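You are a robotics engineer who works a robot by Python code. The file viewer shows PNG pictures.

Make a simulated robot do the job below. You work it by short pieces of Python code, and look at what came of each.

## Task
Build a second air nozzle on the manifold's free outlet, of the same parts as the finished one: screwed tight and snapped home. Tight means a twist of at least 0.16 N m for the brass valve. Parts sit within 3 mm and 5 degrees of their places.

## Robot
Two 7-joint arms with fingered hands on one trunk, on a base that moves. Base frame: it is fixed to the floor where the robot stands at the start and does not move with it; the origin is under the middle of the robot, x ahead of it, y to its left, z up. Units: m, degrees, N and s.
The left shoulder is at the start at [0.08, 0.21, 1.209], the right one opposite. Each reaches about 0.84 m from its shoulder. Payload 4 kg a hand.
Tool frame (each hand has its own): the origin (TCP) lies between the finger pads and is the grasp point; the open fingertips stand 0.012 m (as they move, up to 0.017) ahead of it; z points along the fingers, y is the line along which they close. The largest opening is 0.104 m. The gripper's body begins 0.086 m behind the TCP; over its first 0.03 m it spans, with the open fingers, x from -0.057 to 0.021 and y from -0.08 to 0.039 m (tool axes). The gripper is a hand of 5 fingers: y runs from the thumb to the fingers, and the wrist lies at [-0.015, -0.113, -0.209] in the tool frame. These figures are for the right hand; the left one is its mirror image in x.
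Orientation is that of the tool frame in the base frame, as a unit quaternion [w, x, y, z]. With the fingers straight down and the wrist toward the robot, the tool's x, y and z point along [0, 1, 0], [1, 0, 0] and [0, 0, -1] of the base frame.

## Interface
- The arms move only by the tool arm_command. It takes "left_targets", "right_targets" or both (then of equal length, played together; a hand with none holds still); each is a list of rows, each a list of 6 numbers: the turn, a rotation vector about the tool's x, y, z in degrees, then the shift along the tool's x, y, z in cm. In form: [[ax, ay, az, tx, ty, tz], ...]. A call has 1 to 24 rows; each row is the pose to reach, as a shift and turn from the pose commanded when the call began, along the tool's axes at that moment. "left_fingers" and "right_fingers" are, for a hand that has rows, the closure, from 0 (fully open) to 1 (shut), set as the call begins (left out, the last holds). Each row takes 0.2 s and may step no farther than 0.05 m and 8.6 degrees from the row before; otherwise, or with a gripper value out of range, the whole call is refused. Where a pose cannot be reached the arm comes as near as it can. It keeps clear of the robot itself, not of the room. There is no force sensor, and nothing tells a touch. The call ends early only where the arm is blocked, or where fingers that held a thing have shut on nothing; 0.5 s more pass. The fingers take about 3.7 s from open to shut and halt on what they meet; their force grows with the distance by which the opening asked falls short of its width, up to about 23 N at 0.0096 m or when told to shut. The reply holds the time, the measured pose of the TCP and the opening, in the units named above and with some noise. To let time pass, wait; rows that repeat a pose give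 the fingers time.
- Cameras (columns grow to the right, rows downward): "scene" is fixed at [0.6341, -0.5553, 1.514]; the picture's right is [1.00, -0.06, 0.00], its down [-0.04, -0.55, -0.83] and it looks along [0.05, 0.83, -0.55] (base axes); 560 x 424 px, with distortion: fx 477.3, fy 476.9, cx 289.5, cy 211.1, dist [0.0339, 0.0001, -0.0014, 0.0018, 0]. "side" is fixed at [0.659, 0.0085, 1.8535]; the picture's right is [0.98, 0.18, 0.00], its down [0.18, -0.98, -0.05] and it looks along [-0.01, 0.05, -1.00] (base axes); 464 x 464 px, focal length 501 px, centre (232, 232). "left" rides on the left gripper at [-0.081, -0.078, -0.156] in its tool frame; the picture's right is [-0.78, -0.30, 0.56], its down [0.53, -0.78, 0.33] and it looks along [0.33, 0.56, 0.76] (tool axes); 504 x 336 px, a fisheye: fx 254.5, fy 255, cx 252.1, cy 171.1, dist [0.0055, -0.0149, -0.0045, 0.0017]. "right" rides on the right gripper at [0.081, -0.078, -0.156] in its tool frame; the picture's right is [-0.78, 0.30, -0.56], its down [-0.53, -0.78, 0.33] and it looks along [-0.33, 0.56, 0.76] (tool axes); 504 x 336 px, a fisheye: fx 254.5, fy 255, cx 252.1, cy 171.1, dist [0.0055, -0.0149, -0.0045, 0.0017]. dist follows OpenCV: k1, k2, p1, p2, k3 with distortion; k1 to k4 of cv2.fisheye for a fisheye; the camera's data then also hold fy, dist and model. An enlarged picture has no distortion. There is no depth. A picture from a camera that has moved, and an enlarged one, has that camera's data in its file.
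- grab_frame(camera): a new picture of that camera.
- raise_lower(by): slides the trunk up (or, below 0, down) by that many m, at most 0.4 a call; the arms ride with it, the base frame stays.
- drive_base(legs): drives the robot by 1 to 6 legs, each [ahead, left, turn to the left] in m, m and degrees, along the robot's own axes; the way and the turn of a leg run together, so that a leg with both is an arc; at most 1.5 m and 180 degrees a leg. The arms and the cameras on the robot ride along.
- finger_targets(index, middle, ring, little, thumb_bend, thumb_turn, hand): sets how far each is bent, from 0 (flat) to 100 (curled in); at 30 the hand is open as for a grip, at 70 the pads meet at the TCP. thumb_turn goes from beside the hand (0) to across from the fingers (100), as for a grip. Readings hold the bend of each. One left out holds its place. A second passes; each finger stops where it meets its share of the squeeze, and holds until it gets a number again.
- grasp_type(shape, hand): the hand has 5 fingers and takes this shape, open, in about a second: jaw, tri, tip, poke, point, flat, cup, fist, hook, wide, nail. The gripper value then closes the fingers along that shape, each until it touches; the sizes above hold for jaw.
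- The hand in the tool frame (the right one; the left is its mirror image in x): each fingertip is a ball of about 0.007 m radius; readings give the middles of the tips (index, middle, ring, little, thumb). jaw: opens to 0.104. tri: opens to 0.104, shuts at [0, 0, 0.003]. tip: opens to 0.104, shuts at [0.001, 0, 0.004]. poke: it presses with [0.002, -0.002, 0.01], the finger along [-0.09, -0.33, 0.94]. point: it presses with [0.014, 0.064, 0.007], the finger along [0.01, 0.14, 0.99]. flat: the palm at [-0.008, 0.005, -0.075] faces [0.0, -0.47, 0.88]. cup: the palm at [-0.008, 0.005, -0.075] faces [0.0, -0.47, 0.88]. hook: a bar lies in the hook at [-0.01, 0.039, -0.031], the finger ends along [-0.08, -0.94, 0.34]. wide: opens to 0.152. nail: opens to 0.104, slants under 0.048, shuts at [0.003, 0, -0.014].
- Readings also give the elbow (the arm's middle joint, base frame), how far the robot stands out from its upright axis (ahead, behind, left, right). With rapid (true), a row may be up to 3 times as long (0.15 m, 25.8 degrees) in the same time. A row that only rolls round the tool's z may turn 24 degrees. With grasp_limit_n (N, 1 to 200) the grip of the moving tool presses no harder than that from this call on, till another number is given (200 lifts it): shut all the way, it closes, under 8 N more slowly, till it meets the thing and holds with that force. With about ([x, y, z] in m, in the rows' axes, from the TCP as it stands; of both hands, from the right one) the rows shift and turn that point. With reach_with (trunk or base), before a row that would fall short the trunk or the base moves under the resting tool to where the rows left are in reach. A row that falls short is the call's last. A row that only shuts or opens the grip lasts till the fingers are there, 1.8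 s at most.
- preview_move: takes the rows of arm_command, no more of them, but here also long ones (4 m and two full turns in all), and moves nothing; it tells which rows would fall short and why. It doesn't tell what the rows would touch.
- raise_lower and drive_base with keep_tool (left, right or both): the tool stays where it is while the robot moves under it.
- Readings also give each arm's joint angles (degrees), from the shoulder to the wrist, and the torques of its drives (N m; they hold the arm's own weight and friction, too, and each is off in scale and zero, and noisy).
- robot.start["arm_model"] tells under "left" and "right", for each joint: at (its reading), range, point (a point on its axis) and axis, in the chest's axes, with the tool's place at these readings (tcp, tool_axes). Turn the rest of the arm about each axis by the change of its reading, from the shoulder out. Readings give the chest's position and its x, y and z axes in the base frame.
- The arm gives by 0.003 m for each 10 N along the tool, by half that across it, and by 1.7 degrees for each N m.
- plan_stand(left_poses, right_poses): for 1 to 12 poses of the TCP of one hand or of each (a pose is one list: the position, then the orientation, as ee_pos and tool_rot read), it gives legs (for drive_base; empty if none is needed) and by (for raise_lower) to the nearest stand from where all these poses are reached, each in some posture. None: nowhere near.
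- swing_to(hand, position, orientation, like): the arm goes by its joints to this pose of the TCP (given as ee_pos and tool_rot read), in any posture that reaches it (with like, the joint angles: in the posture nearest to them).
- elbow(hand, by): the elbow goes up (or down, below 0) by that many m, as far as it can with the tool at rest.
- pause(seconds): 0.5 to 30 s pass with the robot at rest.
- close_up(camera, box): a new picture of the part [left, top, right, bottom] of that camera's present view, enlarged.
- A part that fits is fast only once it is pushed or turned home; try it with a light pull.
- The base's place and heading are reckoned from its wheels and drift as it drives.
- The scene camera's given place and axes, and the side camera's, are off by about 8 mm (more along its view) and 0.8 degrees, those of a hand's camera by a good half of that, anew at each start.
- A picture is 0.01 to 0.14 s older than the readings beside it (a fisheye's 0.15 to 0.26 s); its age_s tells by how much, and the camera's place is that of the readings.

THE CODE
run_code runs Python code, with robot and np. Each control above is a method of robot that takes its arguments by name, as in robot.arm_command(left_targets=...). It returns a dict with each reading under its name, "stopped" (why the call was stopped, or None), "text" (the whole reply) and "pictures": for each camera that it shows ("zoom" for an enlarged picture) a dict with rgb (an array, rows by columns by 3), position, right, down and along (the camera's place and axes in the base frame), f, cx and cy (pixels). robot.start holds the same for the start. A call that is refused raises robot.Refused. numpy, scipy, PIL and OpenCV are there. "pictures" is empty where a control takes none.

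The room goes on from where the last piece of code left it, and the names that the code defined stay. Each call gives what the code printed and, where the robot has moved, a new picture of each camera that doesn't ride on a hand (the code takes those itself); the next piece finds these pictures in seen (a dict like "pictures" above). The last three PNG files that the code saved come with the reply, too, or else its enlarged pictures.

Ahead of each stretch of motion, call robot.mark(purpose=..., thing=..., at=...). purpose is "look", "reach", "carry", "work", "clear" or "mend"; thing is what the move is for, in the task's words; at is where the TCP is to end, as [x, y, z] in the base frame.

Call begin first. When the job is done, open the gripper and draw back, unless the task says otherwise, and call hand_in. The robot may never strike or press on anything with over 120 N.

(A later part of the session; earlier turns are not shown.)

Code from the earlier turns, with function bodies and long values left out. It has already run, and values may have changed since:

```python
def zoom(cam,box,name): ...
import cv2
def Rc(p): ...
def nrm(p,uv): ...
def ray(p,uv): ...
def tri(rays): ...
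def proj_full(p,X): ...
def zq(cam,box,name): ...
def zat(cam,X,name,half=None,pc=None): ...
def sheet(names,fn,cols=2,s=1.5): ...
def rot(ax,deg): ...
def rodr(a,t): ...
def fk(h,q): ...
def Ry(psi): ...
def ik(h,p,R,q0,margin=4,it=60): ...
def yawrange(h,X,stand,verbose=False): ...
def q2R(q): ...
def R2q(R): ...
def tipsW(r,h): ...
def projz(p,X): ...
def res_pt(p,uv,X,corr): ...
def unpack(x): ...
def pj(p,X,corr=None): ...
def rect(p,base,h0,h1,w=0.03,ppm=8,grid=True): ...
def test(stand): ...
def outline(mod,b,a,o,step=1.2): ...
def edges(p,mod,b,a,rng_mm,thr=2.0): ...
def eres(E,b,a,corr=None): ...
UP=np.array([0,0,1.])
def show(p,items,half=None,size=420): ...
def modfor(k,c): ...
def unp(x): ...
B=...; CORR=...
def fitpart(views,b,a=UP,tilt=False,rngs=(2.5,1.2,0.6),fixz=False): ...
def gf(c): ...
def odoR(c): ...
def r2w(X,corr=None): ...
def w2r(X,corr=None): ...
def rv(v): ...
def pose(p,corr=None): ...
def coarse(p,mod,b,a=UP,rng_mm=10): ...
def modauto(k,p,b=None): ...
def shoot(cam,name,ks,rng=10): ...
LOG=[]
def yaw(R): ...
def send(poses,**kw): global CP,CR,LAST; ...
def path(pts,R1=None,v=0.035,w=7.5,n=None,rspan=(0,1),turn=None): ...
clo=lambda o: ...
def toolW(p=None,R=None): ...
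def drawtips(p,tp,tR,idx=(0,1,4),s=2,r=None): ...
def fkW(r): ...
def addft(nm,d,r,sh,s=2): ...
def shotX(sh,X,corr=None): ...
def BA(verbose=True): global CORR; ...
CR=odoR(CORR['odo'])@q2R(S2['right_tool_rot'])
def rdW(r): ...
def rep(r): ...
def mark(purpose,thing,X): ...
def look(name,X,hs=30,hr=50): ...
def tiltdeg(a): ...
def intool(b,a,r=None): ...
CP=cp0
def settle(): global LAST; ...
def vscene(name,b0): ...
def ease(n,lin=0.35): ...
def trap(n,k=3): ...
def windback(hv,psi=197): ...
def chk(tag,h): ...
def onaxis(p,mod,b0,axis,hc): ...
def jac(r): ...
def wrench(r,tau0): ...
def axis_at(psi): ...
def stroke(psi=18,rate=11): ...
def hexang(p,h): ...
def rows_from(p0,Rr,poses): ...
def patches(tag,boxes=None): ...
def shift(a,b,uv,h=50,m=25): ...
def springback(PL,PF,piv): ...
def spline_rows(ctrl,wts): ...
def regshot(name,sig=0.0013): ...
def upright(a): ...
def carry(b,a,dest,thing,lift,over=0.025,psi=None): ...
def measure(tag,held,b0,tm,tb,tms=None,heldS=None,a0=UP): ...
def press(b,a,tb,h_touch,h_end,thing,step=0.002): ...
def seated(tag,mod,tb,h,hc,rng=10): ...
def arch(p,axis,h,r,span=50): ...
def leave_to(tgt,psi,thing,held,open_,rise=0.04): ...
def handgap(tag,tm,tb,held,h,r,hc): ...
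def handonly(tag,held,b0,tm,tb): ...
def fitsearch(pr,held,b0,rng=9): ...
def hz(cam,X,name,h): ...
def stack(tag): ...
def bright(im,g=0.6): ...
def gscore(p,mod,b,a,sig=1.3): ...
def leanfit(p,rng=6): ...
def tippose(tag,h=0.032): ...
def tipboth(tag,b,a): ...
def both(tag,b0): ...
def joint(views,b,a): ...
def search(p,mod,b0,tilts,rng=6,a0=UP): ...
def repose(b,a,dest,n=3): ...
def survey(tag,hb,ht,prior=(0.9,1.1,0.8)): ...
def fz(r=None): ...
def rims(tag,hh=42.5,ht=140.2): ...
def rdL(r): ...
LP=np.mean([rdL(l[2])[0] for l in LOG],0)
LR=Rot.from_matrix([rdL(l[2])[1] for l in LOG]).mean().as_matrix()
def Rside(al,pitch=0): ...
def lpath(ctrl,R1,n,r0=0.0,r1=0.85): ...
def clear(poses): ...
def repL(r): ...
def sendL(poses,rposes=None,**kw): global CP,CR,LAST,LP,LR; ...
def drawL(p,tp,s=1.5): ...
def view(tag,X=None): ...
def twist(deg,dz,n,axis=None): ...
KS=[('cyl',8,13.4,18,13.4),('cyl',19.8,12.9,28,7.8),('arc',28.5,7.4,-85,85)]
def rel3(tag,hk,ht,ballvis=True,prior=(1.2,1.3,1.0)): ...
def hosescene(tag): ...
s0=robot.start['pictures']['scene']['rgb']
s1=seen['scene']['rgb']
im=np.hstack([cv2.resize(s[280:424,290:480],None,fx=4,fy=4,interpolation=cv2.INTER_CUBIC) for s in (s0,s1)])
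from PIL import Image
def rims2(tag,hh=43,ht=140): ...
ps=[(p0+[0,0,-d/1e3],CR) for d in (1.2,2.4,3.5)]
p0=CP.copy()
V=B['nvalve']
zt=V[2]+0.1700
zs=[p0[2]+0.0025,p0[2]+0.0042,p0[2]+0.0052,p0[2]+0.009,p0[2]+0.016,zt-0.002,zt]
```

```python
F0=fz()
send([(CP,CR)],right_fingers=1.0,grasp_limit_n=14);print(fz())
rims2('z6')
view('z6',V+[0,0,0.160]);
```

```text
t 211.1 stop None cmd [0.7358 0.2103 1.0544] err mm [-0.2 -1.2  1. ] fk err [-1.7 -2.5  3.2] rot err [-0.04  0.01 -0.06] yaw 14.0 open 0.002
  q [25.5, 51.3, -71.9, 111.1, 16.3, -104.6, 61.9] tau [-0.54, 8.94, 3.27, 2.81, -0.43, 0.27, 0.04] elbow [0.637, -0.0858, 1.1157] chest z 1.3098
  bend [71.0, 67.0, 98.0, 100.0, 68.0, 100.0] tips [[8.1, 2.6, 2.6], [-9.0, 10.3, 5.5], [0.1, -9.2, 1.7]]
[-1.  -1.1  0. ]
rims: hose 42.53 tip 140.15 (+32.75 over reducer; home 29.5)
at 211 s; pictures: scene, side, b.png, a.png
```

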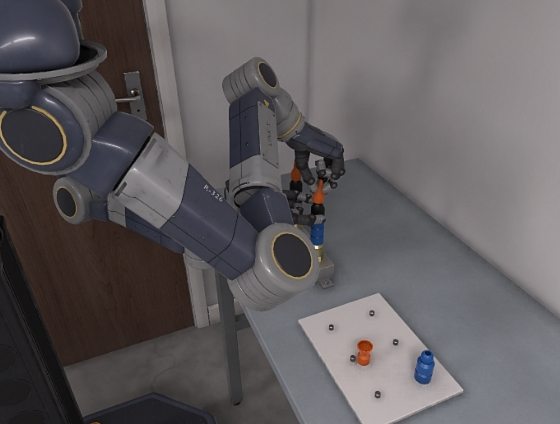

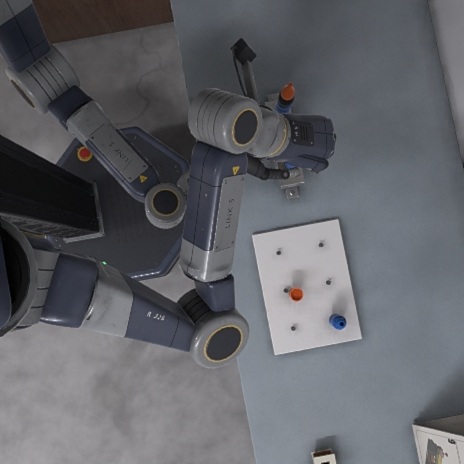

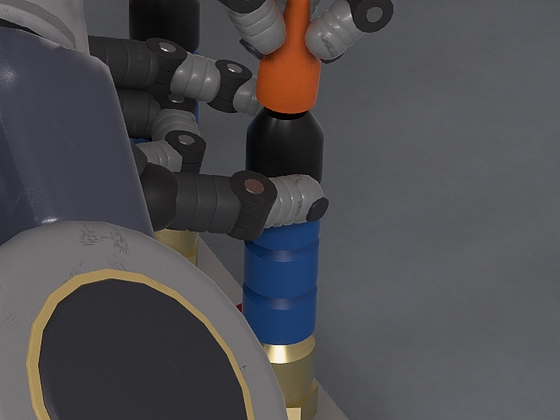

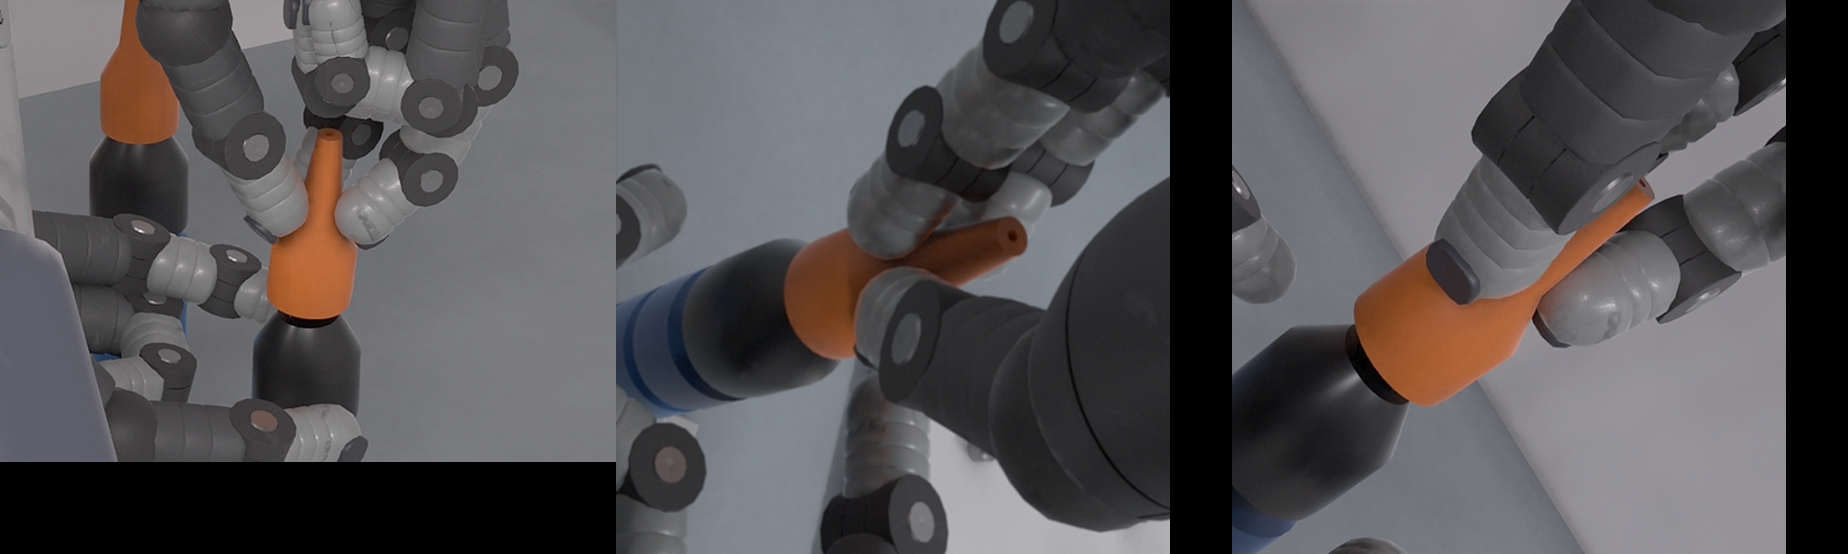

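```python
def tiplean(tag,ht=0.0328,hk=0.1074):
    V=B['nvalve'];k0=V+[0,0,hk];X=k0+[0,0,ht+0.008]
    ps,_=zat('scene',X,tag+'s',30);pr=hz('right',X,tag+'r',58);pl=hz('left',X,tag+'l',66)
    out=[];vs=[];kk=[]
    TS=[('arc',0,10.45,-85,85),('cyl',1,10.45,12,10.45),('cyl',36,4.1,45,3.1),('arc',46.4,1.0,0,360),('arc',46.4,3.0,100,260)]
    TR=[('arc',0,10.45,-60,60),('cyl',1,10.45,8,10.45),('cyl',38,3.85,45,3.1),('arc',46.4,1.0,0,360),('arc',46.4,3.0,100,260)]
    TL=[('arc',0,10.45,-85,85),('cyl',1,10.45,13,10.45)]
    for p,mk,mt,pri in ((ps,KS[:2],TS,(0,0,0)),(pr,[('arc',0,13.4,-85,85),('cyl',1,13.4,18,13.4),('arc',-6.3,13.4,-60,60)],TR,(0.5,1,0.5)),(pl,KS[:2]+[('arc',0,13.4,-85,20)],TL,(-1,2.2,2.4))):
        k1=k0-np.array(pri)/1e3
        bk_,_,e=fitpart([(p,mk)],k1+coarse(p,mk,k1,UP,3),fixz=True,rngs=(1,.5));sh=tag+p['cam'];CORR[sh]=np.r_[k0-bk_,0,0,0];p['shot']=sh
        n,b1,a1,e1=search(p,mt,k0+[0,0,ht],(-8,-4,0,4,8),2);vs.append((p,mt,b1,a1));kk.append(mk)
        print(p['cam'],'reducer seen at',((bk_-k0)*1e3).round(1),e,'tip',((b1-k0)*1e3).round(2),tiltdeg(a1),n,e1)
    b,a,e=joint(vs,k0+[0,0,ht],UP);print('TIP rel. reducer foot',((b-k0)*1e3).round(2),'tilt',tiltdeg(a),e)
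    sheet([bright(show(v[0],[(v[1],b,a),(m,k0,UP)],size=560),.75) for v,m in zip(vs,kk)],'a.png',3,1)
    return b,a,k0
b,a,k0=tiplean('z7')
```

```text
scene reducer seen at [-0.1  0.1 -1.5] [0.06] tip [ 0.01  0.91 33.8 ] [ 4.7  -0.94] 64 [0.06]
right reducer seen at [-1.1 -2.2 -0.9] [0.06] tip [ 0.   -0.07 32.53] [ 3.3 -1. ] 51 [0.04]
left reducer seen at [ 0.5 -1.  -1.7] [0.08] tip [-0.96 -0.54 34.3 ] [ 0.23 -2.04] 39 [0.05]
TIP rel. reducer foot [-0.18  0.17 33.37] tilt [ 3.61 -0.88] [0.62, 0.24, 0.13]
at 211 s; pictures: a.png
```

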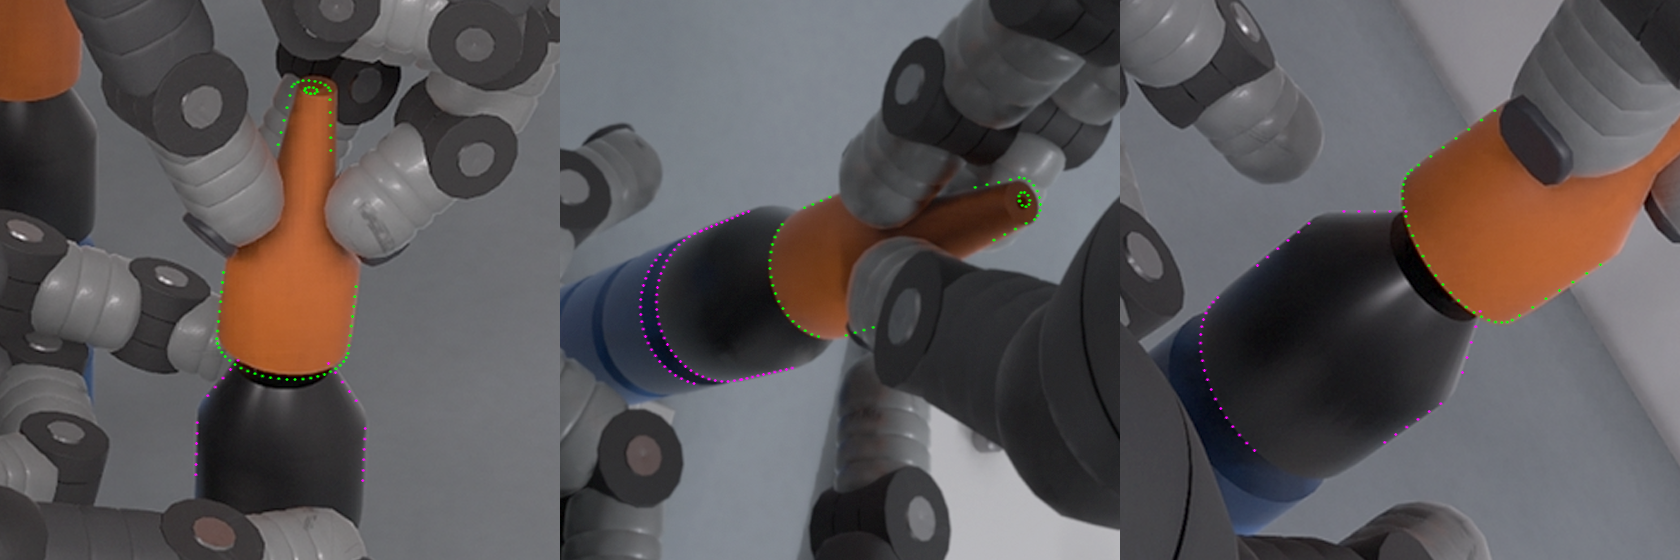

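```python
p0=CP.copy();PN=p0.copy()
ps=[(p0+np.array(d)/1e3,CR) for d in ((-1.2,0.2,-1.0),(-1.9,0.3,-2.5),(-2.1,0.2,-4.2),(-2.2,0.1,-6.0),(-2.3,0,-7.5))]
mark('work','pointed orange tip',ps[-1][0]);send(ps);print(fz())
rims2('z8')
b,a,k0=tiplean('z8',0.032)
```

```text
t 212.6 stop None cmd [0.7335 0.2103 1.0469] err mm [ 3.6 -1.4  5.1] fk err [ 0.8 -2.1  7.6] rot err [ 0.27 -0.53 -0.2 ] yaw 13.9 open 0.0023
  q [25.7, 50.7, -72.6, 111.1, 15.2, -104.0, 62.2] tau [-1.67, 5.24, 1.14, 1.32, 1.19, -0.24, 0.02] elbow [0.6356, -0.0857, 1.1144] chest z 1.3098
  bend [71.0, 67.0, 100.0, 100.0, 68.0, 100.0] tips [[9.1, 3.5, 2.4], [-7.6, 10.9, 5.0], [0.4, -6.8, 1.6]]
[-3.8 -0.3 -9.4]
rims: hose 42.52 tip 138.59 (+31.20 over reducer; home 29.5)
scene reducer seen at [-0.3 -0.3 -1.5] [0.08] tip [-0.69 -0.28 32.67] [10.04  2.29] 65 [0.04]
right reducer seen at [-0.4 -2.  -0.1] [0.08] tip [-0.92  0.01 31.42] [9.56 1.76] 46 [0.04]
left reducer seen at [ 0.8 -1.4 -1.9] [0.06] tip [-1.4  -0.69 32.28] [6.57 0.89] 39 [0.04]
TIP rel. reducer foot [-0.83 -0.09 31.74] tilt [9.57 2.13] [0.51, 0.21, 0.28]
at 213 s; pictures: scene, side, b.png, a.png
```

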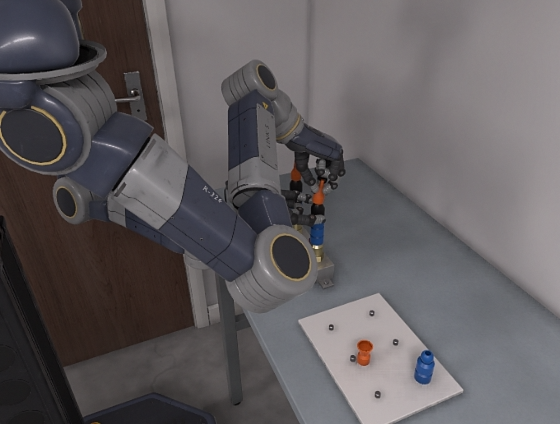

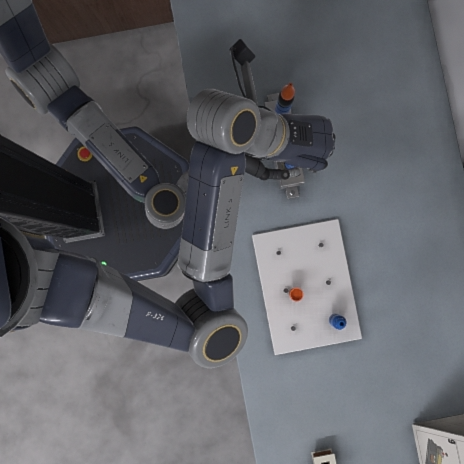

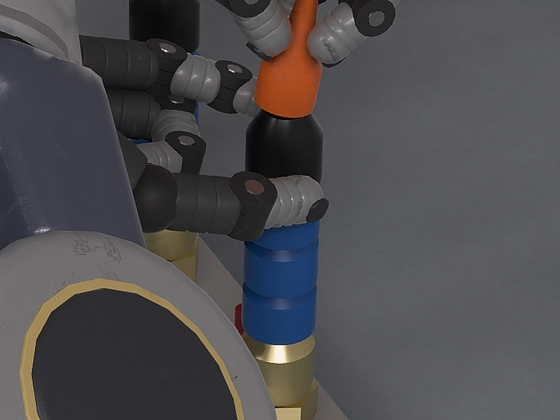

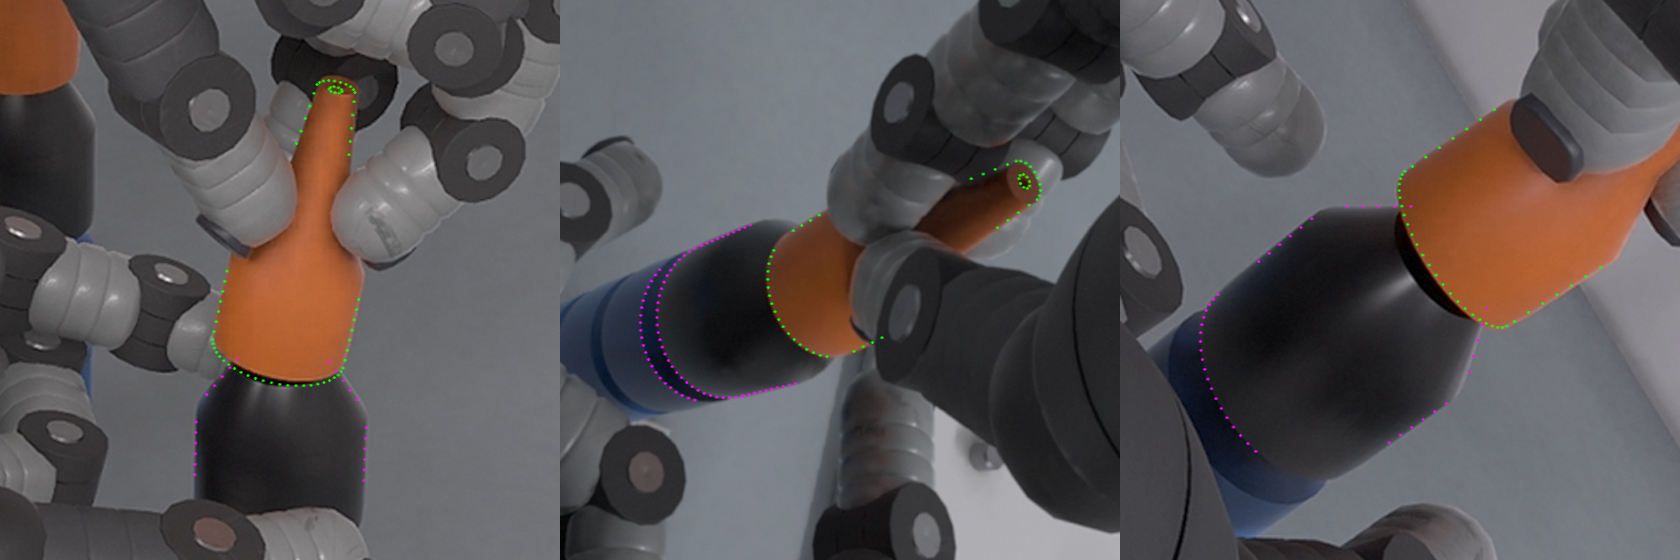

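```python
p0=CP.copy()
ps=[(p0+np.array(d)/1e3,CR) for d in ((0.3,0,2.2),(0,-0.1,3.8),(-0.9,-0.3,4.2),(-1.8,-0.4,4.2))]
mark('mend','pointed orange tip',ps[-1][0]);send(ps);print(fz())
rims2('z9')
b,a,k0=tiplean('z9',0.031)
```

```text
t 213.8 stop None cmd [0.7317 0.2099 1.0511] err mm [0.7 0.2 1.1] fk err [-0.3 -1.8  3.4] rot err [ 0.12  0.03 -0.14] yaw 13.9 open 0.0023
  q [25.4, 50.7, -72.4, 111.3, 15.5, -104.7, 62.2] tau [-0.65, 9.35, 4.06, 2.52, -0.55, 0.45, 0.08] elbow [0.634, -0.0853, 1.1167] chest z 1.3097
  bend [71.0, 67.0, 100.0, 100.0, 68.0, 100.0] tips [[7.8, 2.6, 2.6], [-8.6, 10.1, 5.4], [-1.2, -8.5, 2.6]]
[-0.1 -0.5  0.5]
rims: hose 41.58 tip 136.83 (+30.38 over reducer; home 29.5)
scene reducer seen at [-3.3 -0.3 -2.5] [0.13] tip [-1.24  0.23 32.  ] [9.38 2.26] 60 [0.05]
right reducer seen at [-3.3 -2.1 -2.6] [0.11] tip [-1.18 -0.65 30.46] [8.19 3.18] 41 [0.08]
left reducer seen at [-1.1 -0.8 -4. ] [0.06] tip [-3.17 -1.44 32.98] [7.96 1.1 ] 39 [0.03]
TIP rel. reducer foot [-1.54 -0.33 31.54] tilt [9.31 2.99] [0.43, 0.23, 0.17]
at 214 s; pictures: scene, side, b.png, a.png
```

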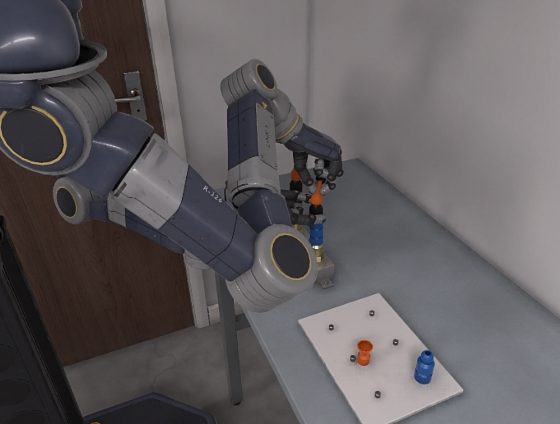

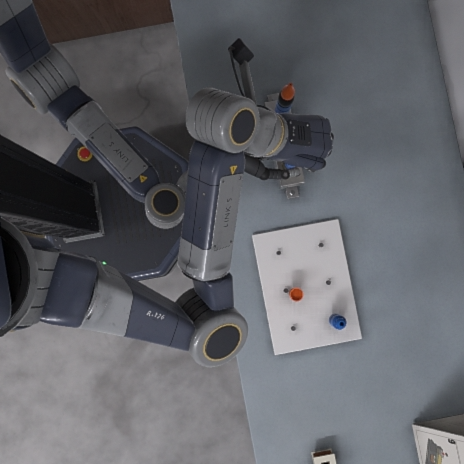

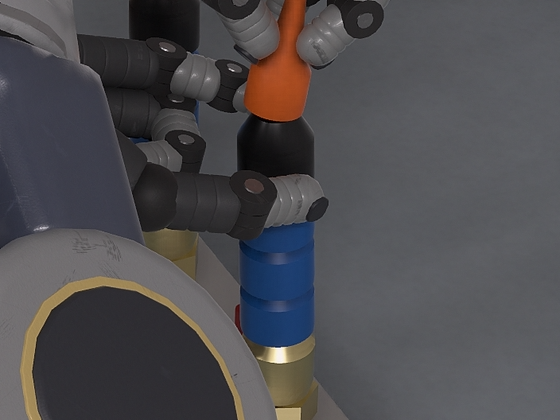

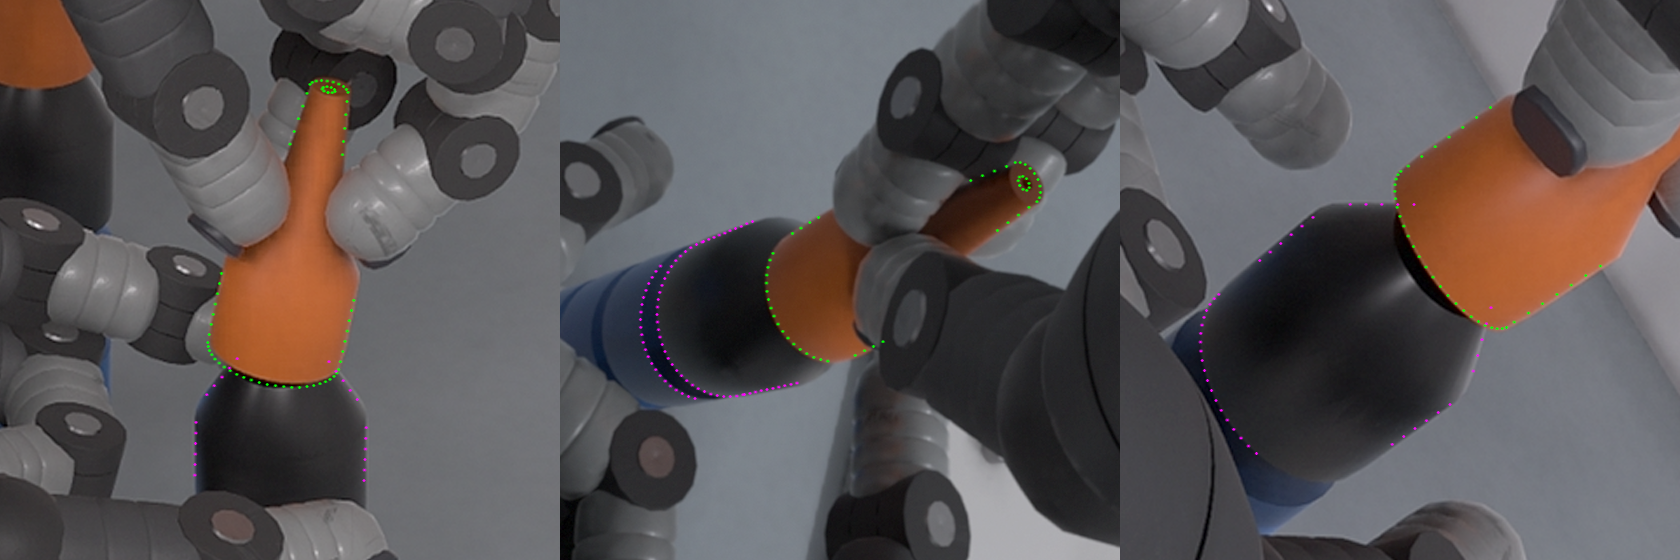

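```python
p0=CP.copy()
rp=[(p0+np.array(d)/1e3,CR) for d in ((2.2,0.1,0.1),(4.2,0.2,0.2),(4.2,0.2,0.2),(4.2,0.2,0.2),(4.2,0.2,0.2),(4.2,0.2,0.2))]
mark('mend','black reducer',LP)
sendL([(LP,LR)]*len(rp),rposes=rp,left_fingers=1.0);print(fz())
rims2('z10',42,137)
b,a,k0=tiplean('z10',0.031,0.1064)
```

```text
L t 215.6 stop None cmd [0.7337 0.2095 1.0034] err mm [-1.  -1.4  2.1] rot err [-0.11 -0.15  0.  ] open 0.0201
  q [91.5, -20.9, -146.6, 70.7, -91.9, -79.2, 172.8] tau [-0.19, -6.51, -2.47, 4.23, -0.66, 0.11, 0.04] elbow [0.288, 0.2565, 1.0215] tips [[-1.5, 15.9, 3.6], [9.5, -4.1, -52.4], [25.1, -6.4, -59.3], [35.7, -7.3, -66.0], [0.2, -20.6, 3.2]]
t 215.6 stop None cmd [0.7359 0.2101 1.0513] err mm [ 0.  -1.7  2.9] fk err [-2.9 -3.7  4.2] rot err [ 0.12  0.03 -0.14] yaw 13.9 open 0.0014
  q [25.6, 50.9, -72.0, 111.0, 15.9, -104.3, 61.7] tau [0.0, 8.81, 2.85, 1.53, -0.84, 0.44, 0.01] elbow [0.6382, -0.0862, 1.1175] chest z 1.3094
  bend [71.0, 67.0, 100.0, 100.0, 68.0, 100.0] tips [[7.5, 2.1, 3.7], [-8.6, 10.1, 5.4], [-1.2, -8.5, 2.6]]
[ 2.9 -0.1 -3.5]
rims: hose 43.12 tip 137.93 (+29.94 over reducer; home 29.5)
scene reducer seen at [-0.9  0.1 -0.5] [0.09] tip [-0.75 -0.29 31.67] [11.27  2.62] 51 [0.07]
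right reducer seen at [-2.4 -2.7 -1.9] [0.09] tip [-0.18 -1.05 31.34] [5.02 4.65] 40 [0.09]
left reducer seen at [ 0.9 -1.8 -2.2] [0.09] tip [-1.68 -1.44 32.27] [ 4.29 -2.25] 14 [0.12]
TIP rel. reducer foot [-0.88 -0.79 31.54] tilt [11.05  2.88] [0.26, 0.11, 0.45]
at 216 s; pictures: scene, side, b.png, a.png
```

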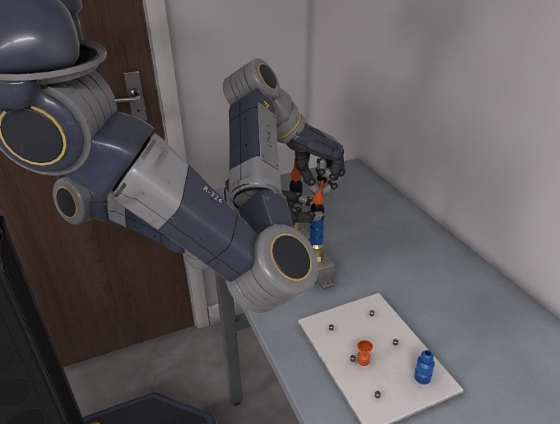

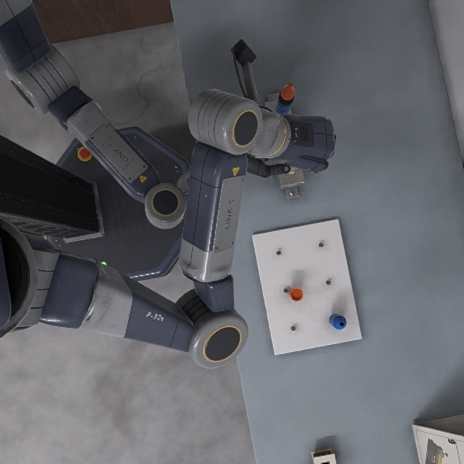

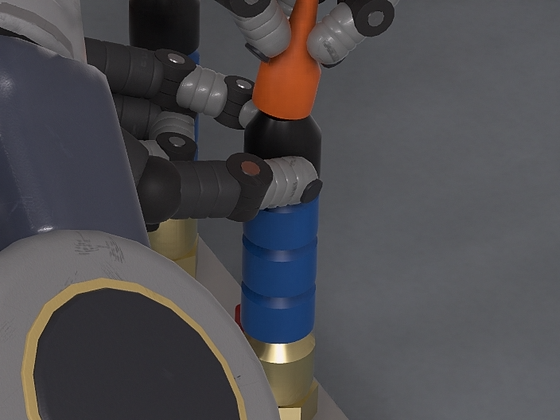

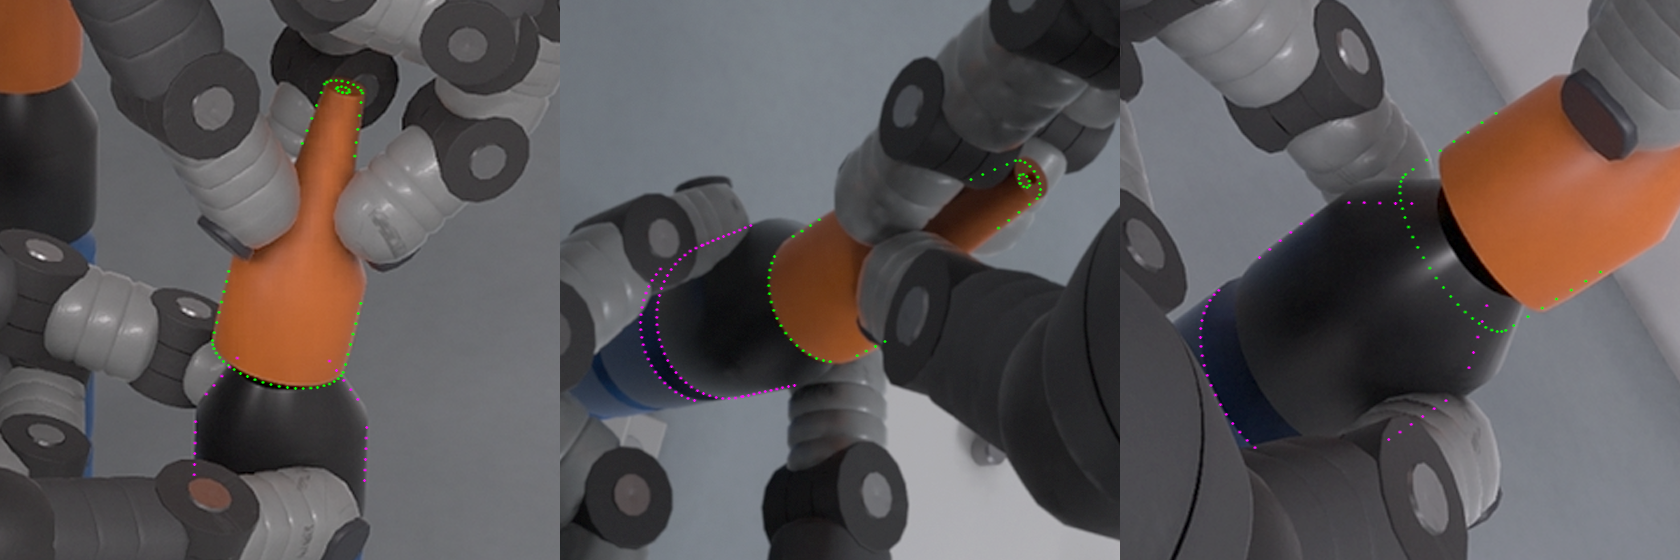

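```python
p0=CP.copy();l0=LP.copy()
fs=ease(5)
rp=[(p0+np.array([-7.0*f,-1.3*f,1.6*min(1,2*f)])/1e3,CR) for f in fs]
lp=[(l0+np.array([1.5*f,0.2*f,0])/1e3,LR) for f in fs]
mark('mend','pointed orange tip',rp[-1][0])
sendL(lp,rposes=rp);print(fz())
rims2('z11',43,138)
b,a,k0=tiplean('z11',0.031,0.1080)
```

```text
L t 217.2 stop None cmd [0.7352 0.2097 1.0034] err mm [-2.9 -2.4  1.1] rot err [-0.05  0.1  -0.08] open 0.0189
  q [91.3, -20.7, -146.6, 70.8, -91.8, -79.2, 172.6] tau [1.94, -6.97, -1.54, 6.03, -1.75, 0.5, 0.24] elbow [0.2876, 0.2588, 1.0232] tips [[-3.8, 14.9, 3.8], [10.0, -1.6, -59.7], [26.1, -3.7, -66.1], [37.3, -5.2, -71.5], [-1.3, -19.2, 2.4]]
t 217.2 stop None cmd [0.7289 0.2088 1.0529] err mm [2.1 0.2 2.5] fk err [-0.6 -2.7  4.6] rot err [ 0.16 -0.3  -0.21] yaw 13.9 open 0.0005
  q [25.4, 50.7, -72.2, 112.0, 15.3, -105.2, 62.2] tau [-1.13, 7.28, 2.45, 3.53, 0.54, -0.18, -0.01] elbow [0.6348, -0.084, 1.1127] chest z 1.3094
  bend [71.0, 65.0, 100.0, 100.0, 69.0, 100.0] tips [[8.0, 1.0, 3.4], [-9.5, 11.9, 5.4], [0.1, -5.1, 2.0]]
[-5.7 -2.3 -0.7]
rims: hose 44.35 tip 138.44 (+29.22 over reducer; home 29.5)
scene reducer seen at [-2.2 -0.3 -1.2] [0.12] tip [-1.38  0.34 31.34] [9.63 3.  ] 63 [0.06]
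right reducer seen at [-1.9 -4.  -0.7] [0.16] tip [-1.08 -0.96 30.59] [1.97 3.7 ] 37 [0.11]
left reducer seen at [-1.1 -1.7 -4.4] [0.18] tip [-0.28 -0.15 33.47] [9.8  2.08] 35 [0.04]
TIP rel. reducer foot [-1.53 -0.76 32.37] tilt [9.29 1.7 ] [0.11, 1.03, 1.07]
at 217 s; pictures: scene, side, b.png, a.png
```

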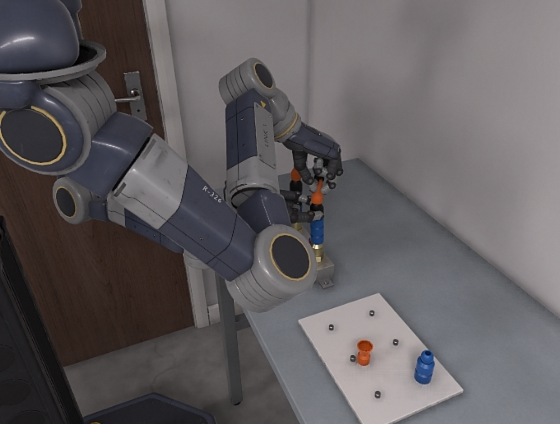

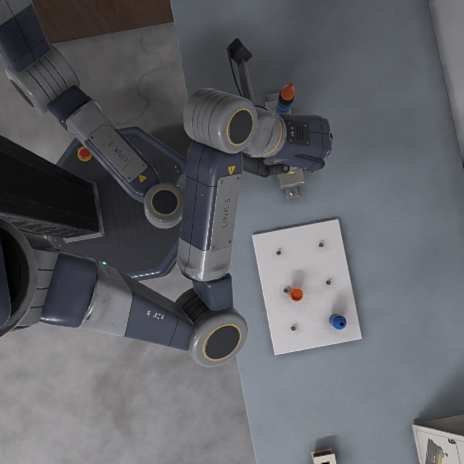

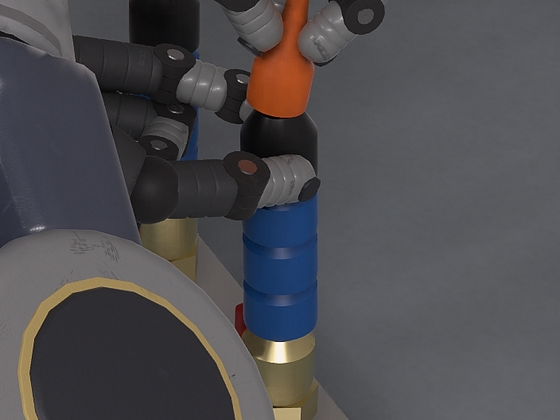

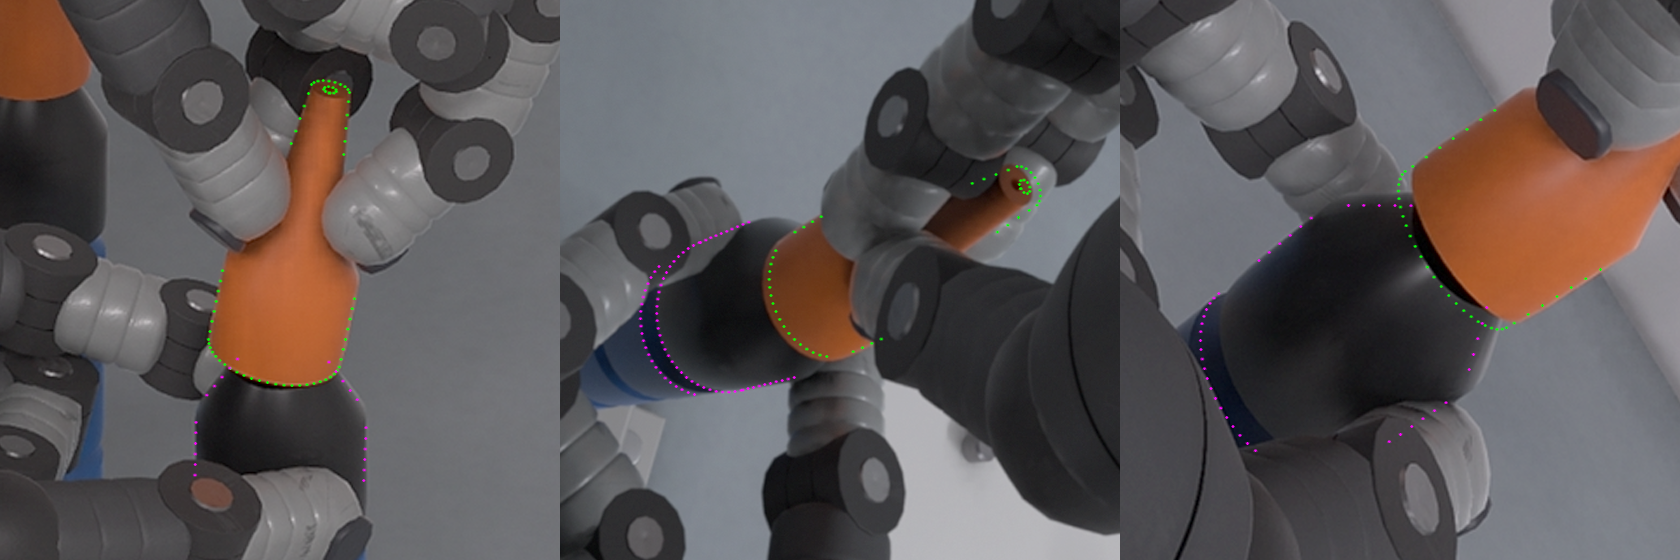

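```python
p0=CP.copy();l0=LP.copy()
rp=[(p0+np.array(d)/1e3,CR) for d in ((2.2,0.5,0),(4.6,1.0,0.3),(5.4,1.2,1.6),(5.4,1.2,3.2),(5.4,1.2,4.5))]
lp=[(l0+np.array([-1.2*f,-0.2*f,0])/1e3,LR) for f in (.4,.85,1,1,1)]
mark('mend','pointed orange tip',rp[-1][0])
sendL(lp,rposes=rp);print(fz())
rims2('z12',44,141)
b,a,k0=tiplean('z12',0.033,0.1090)
```

```text
L t 218.4 stop None cmd [0.734  0.2095 1.0034] err mm [ 0.4 -0.1  2. ] rot err [ 0.04 -0.05 -0.01] open 0.0189
  q [91.5, -20.9, -146.6, 70.7, -92.0, -79.1, 172.6] tau [0.83, -4.99, -1.13, 4.8, -1.07, 0.05, 0.14] elbow [0.2858, 0.2574, 1.0213] tips [[-4.8, 14.4, 4.1], [10.0, -1.6, -59.7], [26.1, -3.7, -66.1], [37.3, -5.2, -71.5], [-3.3, -18.5, 3.6]]
t 218.4 stop None cmd [0.7343 0.21   1.0574] err mm [-0.4 -0.3 -0.3] fk err [-1.8 -2.   2.3] rot err [ 0.26  0.21 -0.05] yaw 14.0 open 0.0
  q [25.1, 51.2, -71.2, 111.2, 16.2, -105.0, 61.5] tau [-0.22, 9.88, 3.84, 2.99, -0.68, 0.02, -0.04] elbow [0.6375, -0.0844, 1.1176] chest z 1.3096
  bend [71.0, 66.0, 100.0, 100.0, 69.0, 100.0] tips [[8.0, 1.0, 3.4], [-8.6, 11.2, 5.5], [-0.5, -6.4, 2.3]]
[-1.2 -2.8  2.3]
rims: hose 45.36 tip 141.53 (+31.30 over reducer; home 29.5)
scene reducer seen at [-0.1  0.6  0.2] [0.05] tip [-0.93 -1.39 32.67] [10.46 -0.29] 55 [0.07]
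right reducer seen at [-0.9 -3.  -0.1] [0.06] tip [-1.39 -0.23 32.02] [9.19 4.85] 38 [0.07]
left reducer seen at [ 0.5 -2.3 -3.7] [0.14] tip [-0.78 -0.66 35.47] [9.44 2.76] 38 [0.04]
TIP rel. reducer foot [-0.95 -0.43 31.27] tilt [11.39  3.97] [0.1, 0.24, 2.2]
at 218 s; pictures: scene, side, b.png, a.png
```

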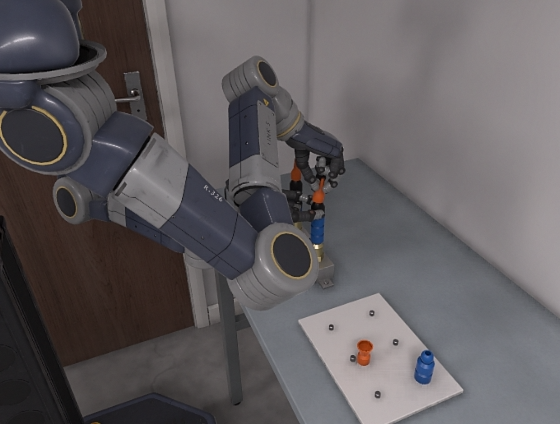

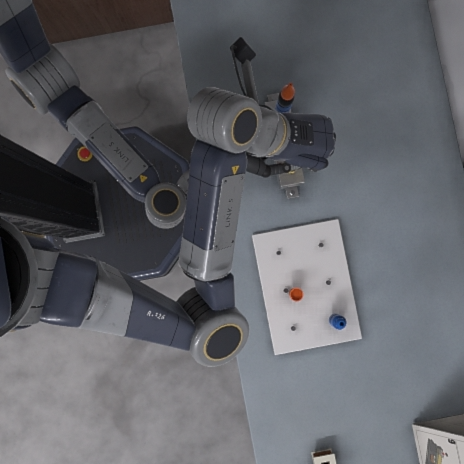

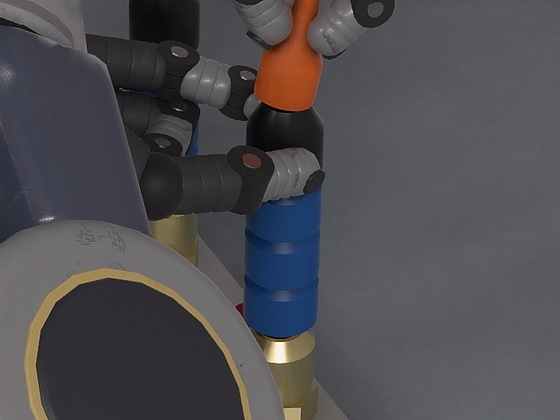

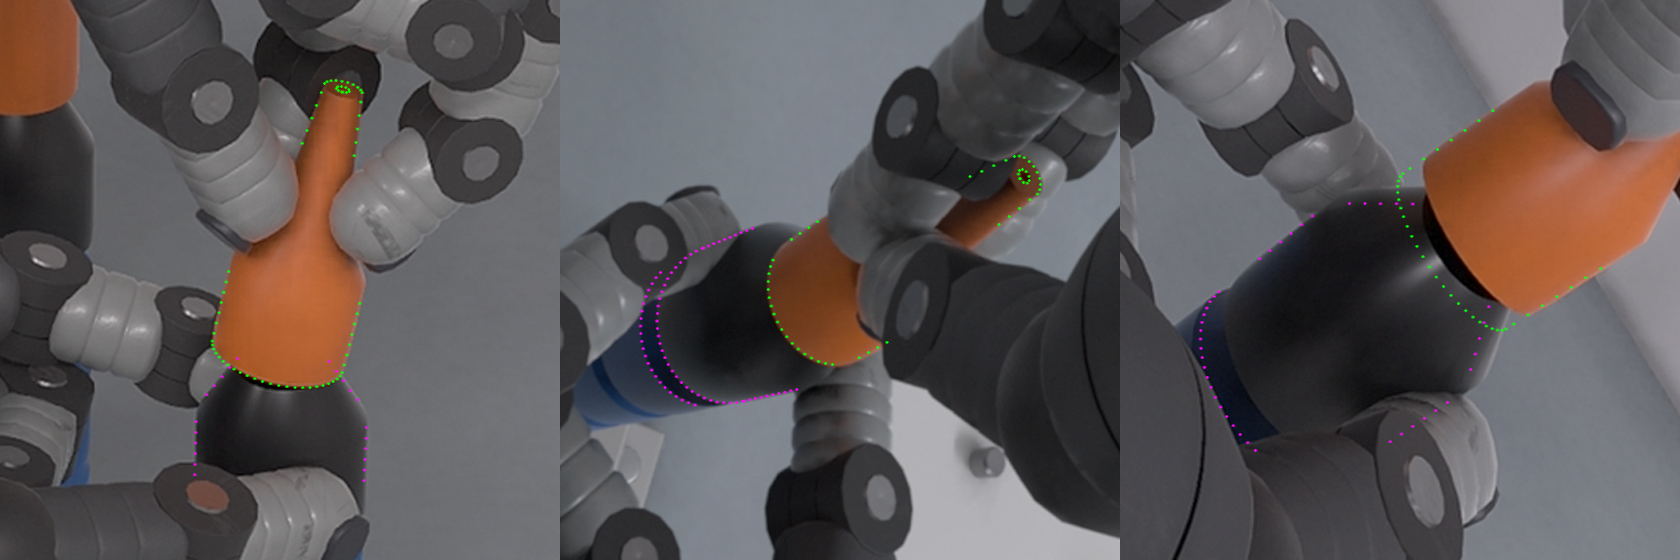

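```python
p0=CP.copy()
mark('mend','pointed orange tip',p0+[0.001,0,-0.003])
send([(p0+np.array(d)/1e3,CR) for d in ((0.4,0.1,-1.2),(0.8,0.2,-2),(1.0,0.2,-3))],right_fingers=clo(0.032));print(fz())
rims2('z13',44,140)
b,a,k0=tiplean('z13',0.031,0.1090)
```

```text
t 219.5 stop None cmd [0.7353 0.2102 1.0544] err mm [ 0.1 -2.2  2.6] fk err [-2.5 -3.4  3.8] rot err [ 0.03  0.09 -0.22] yaw 13.9 open 0.0303
  q [25.3, 51.0, -71.4, 111.2, 16.0, -105.0, 61.5] tau [-0.22, 8.83, 3.4, 2.63, -0.71, 0.4, 0.03] elbow [0.6378, -0.0851, 1.1164] chest z 1.3096
  bend [58.0, 56.0, 99.0, 100.0, 58.0, 100.0] tips [[8.9, 23.6, 3.2], [-9.2, 25.4, 3.8], [-0.1, -22.2, 2.8]]
[ 0.4 -0.8 -0.3]
rims: hose 45.65 tip 141.18 (+30.66 over reducer; home 29.5)
scene reducer seen at [0.5 0.2 0.5] [0.08] tip [-0.45 -0.14 32.33] [10.93 -0.23] 51 [0.07]
right reducer seen at [-0.2 -2.8  0.2] [0.07] tip [ 0.02 -0.58 31.  ] [7.96 5.58] 39 [0.08]
left reducer seen at [-0.6 -2.2 -4.9] [0.18] tip [ 4.23  2.51 33.46] [-4.66 -6.79] 27 [0.11]
TIP rel. reducer foot [-0.57 -0.17 31.64] tilt [11.91  3.78] [0.1, 0.16, 1.35]
at 219 s; pictures: scene, side, b.png, a.png
```

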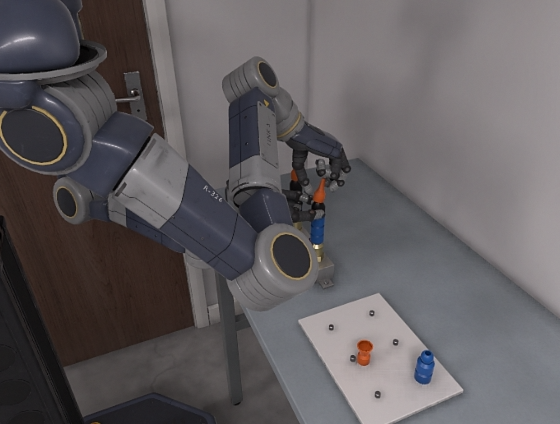

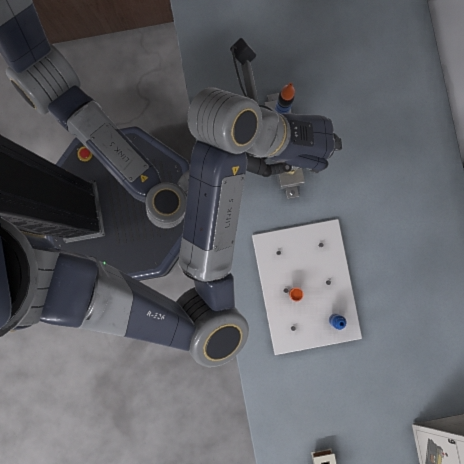

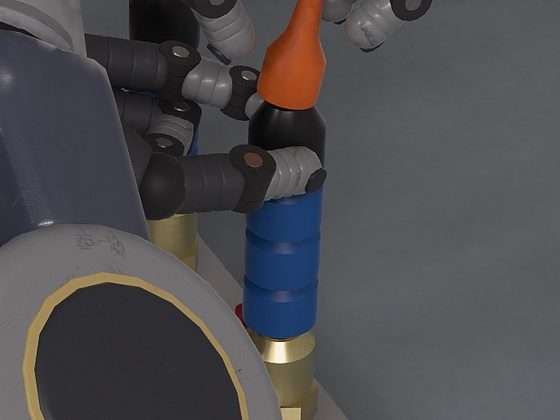

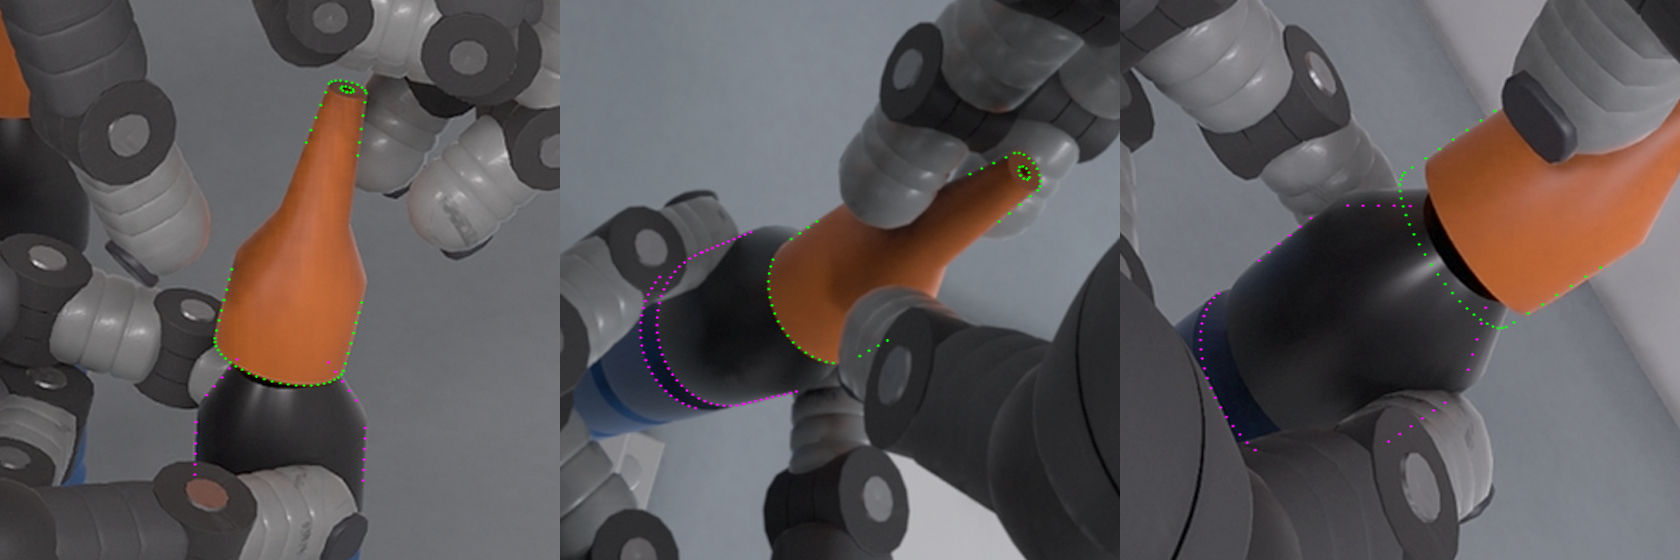

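```python
p0=CP.copy();p1=V+np.array([0.5,1.4,153.5])/1e3
mark('mend','pointed orange tip',p1)
send([(p0+(p1-p0)*f,CR) for f in ease(4)])
send([(CP,CR)],right_fingers=1.0,grasp_limit_n=16);print(fz())
rims2('z14',45,141)
b,a,k0=tiplean('z14',0.031,0.1100)
```

```text
t 220.7 stop None cmd [0.7365 0.2109 1.0379] err mm [ 1.8 -0.6  1. ] fk err [-1.4 -2.   3.5] rot err [ 0.03  0.1  -0.05] yaw 14.0 open 0.0332
  q [26.4, 48.9, -73.5, 109.9, 13.9, -102.1, 61.4] tau [-0.46, 9.67, 3.46, 2.99, -0.76, 0.32, 0.09] elbow [0.6288, -0.0867, 1.1072] chest z 1.3096
  bend [58.0, 58.0, 95.0, 96.0, 57.0, 100.0] tips [[8.5, 23.0, 4.2], [-8.7, 22.4, 3.7], [0.5, -24.3, 2.4]]
t 222.4 stop None cmd [0.7365 0.2109 1.0379] err mm [-0.4  0.  -0.6] fk err [-3.1  0.9  1.3] rot err [-0.09  0.33  0.1 ] yaw 14.2 open 0.0138
  q [26.4, 48.7, -73.7, 109.9, 13.9, -101.9, 61.5] tau [0.53, 10.5, 4.8, 3.33, -1.75, 0.27, -0.01] elbow [0.6288, -0.0867, 1.1072] chest z 1.309
  bend [70.0, 65.0, 98.0, 99.0, 64.0, 100.0] tips [[8.2, 7.9, 3.2], [-9.1, 14.1, 3.3], [1.1, -15.0, 2.5]]
[ 1.9 -3.   5.2]
rims: hose 46.75 tip 142.39 (+30.77 over reducer; home 29.5)
scene reducer seen at [1.  0.5 0.5] [0.06] tip [-0.17 -0.07 32.  ] [7.13 1.26] 34 [0.16]
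right reducer seen at [ 0.5 -0.8  0.4] [0.06] tip [ 0.14  0.21 31.16] [8.54 1.26] 37 [0.06]
left reducer seen at [ 0.6 -1.6 -2.4] [0.16] tip [ 4.77  2.36 33.24] [-9.27 -6.98] 24 [0.08]
TIP rel. reducer foot [ 0.2   0.25 31.82] tilt [7.26 1.81] [0.26, 0.13, 1.03]
at 222 s; pictures: scene, side, b.png, a.png
```

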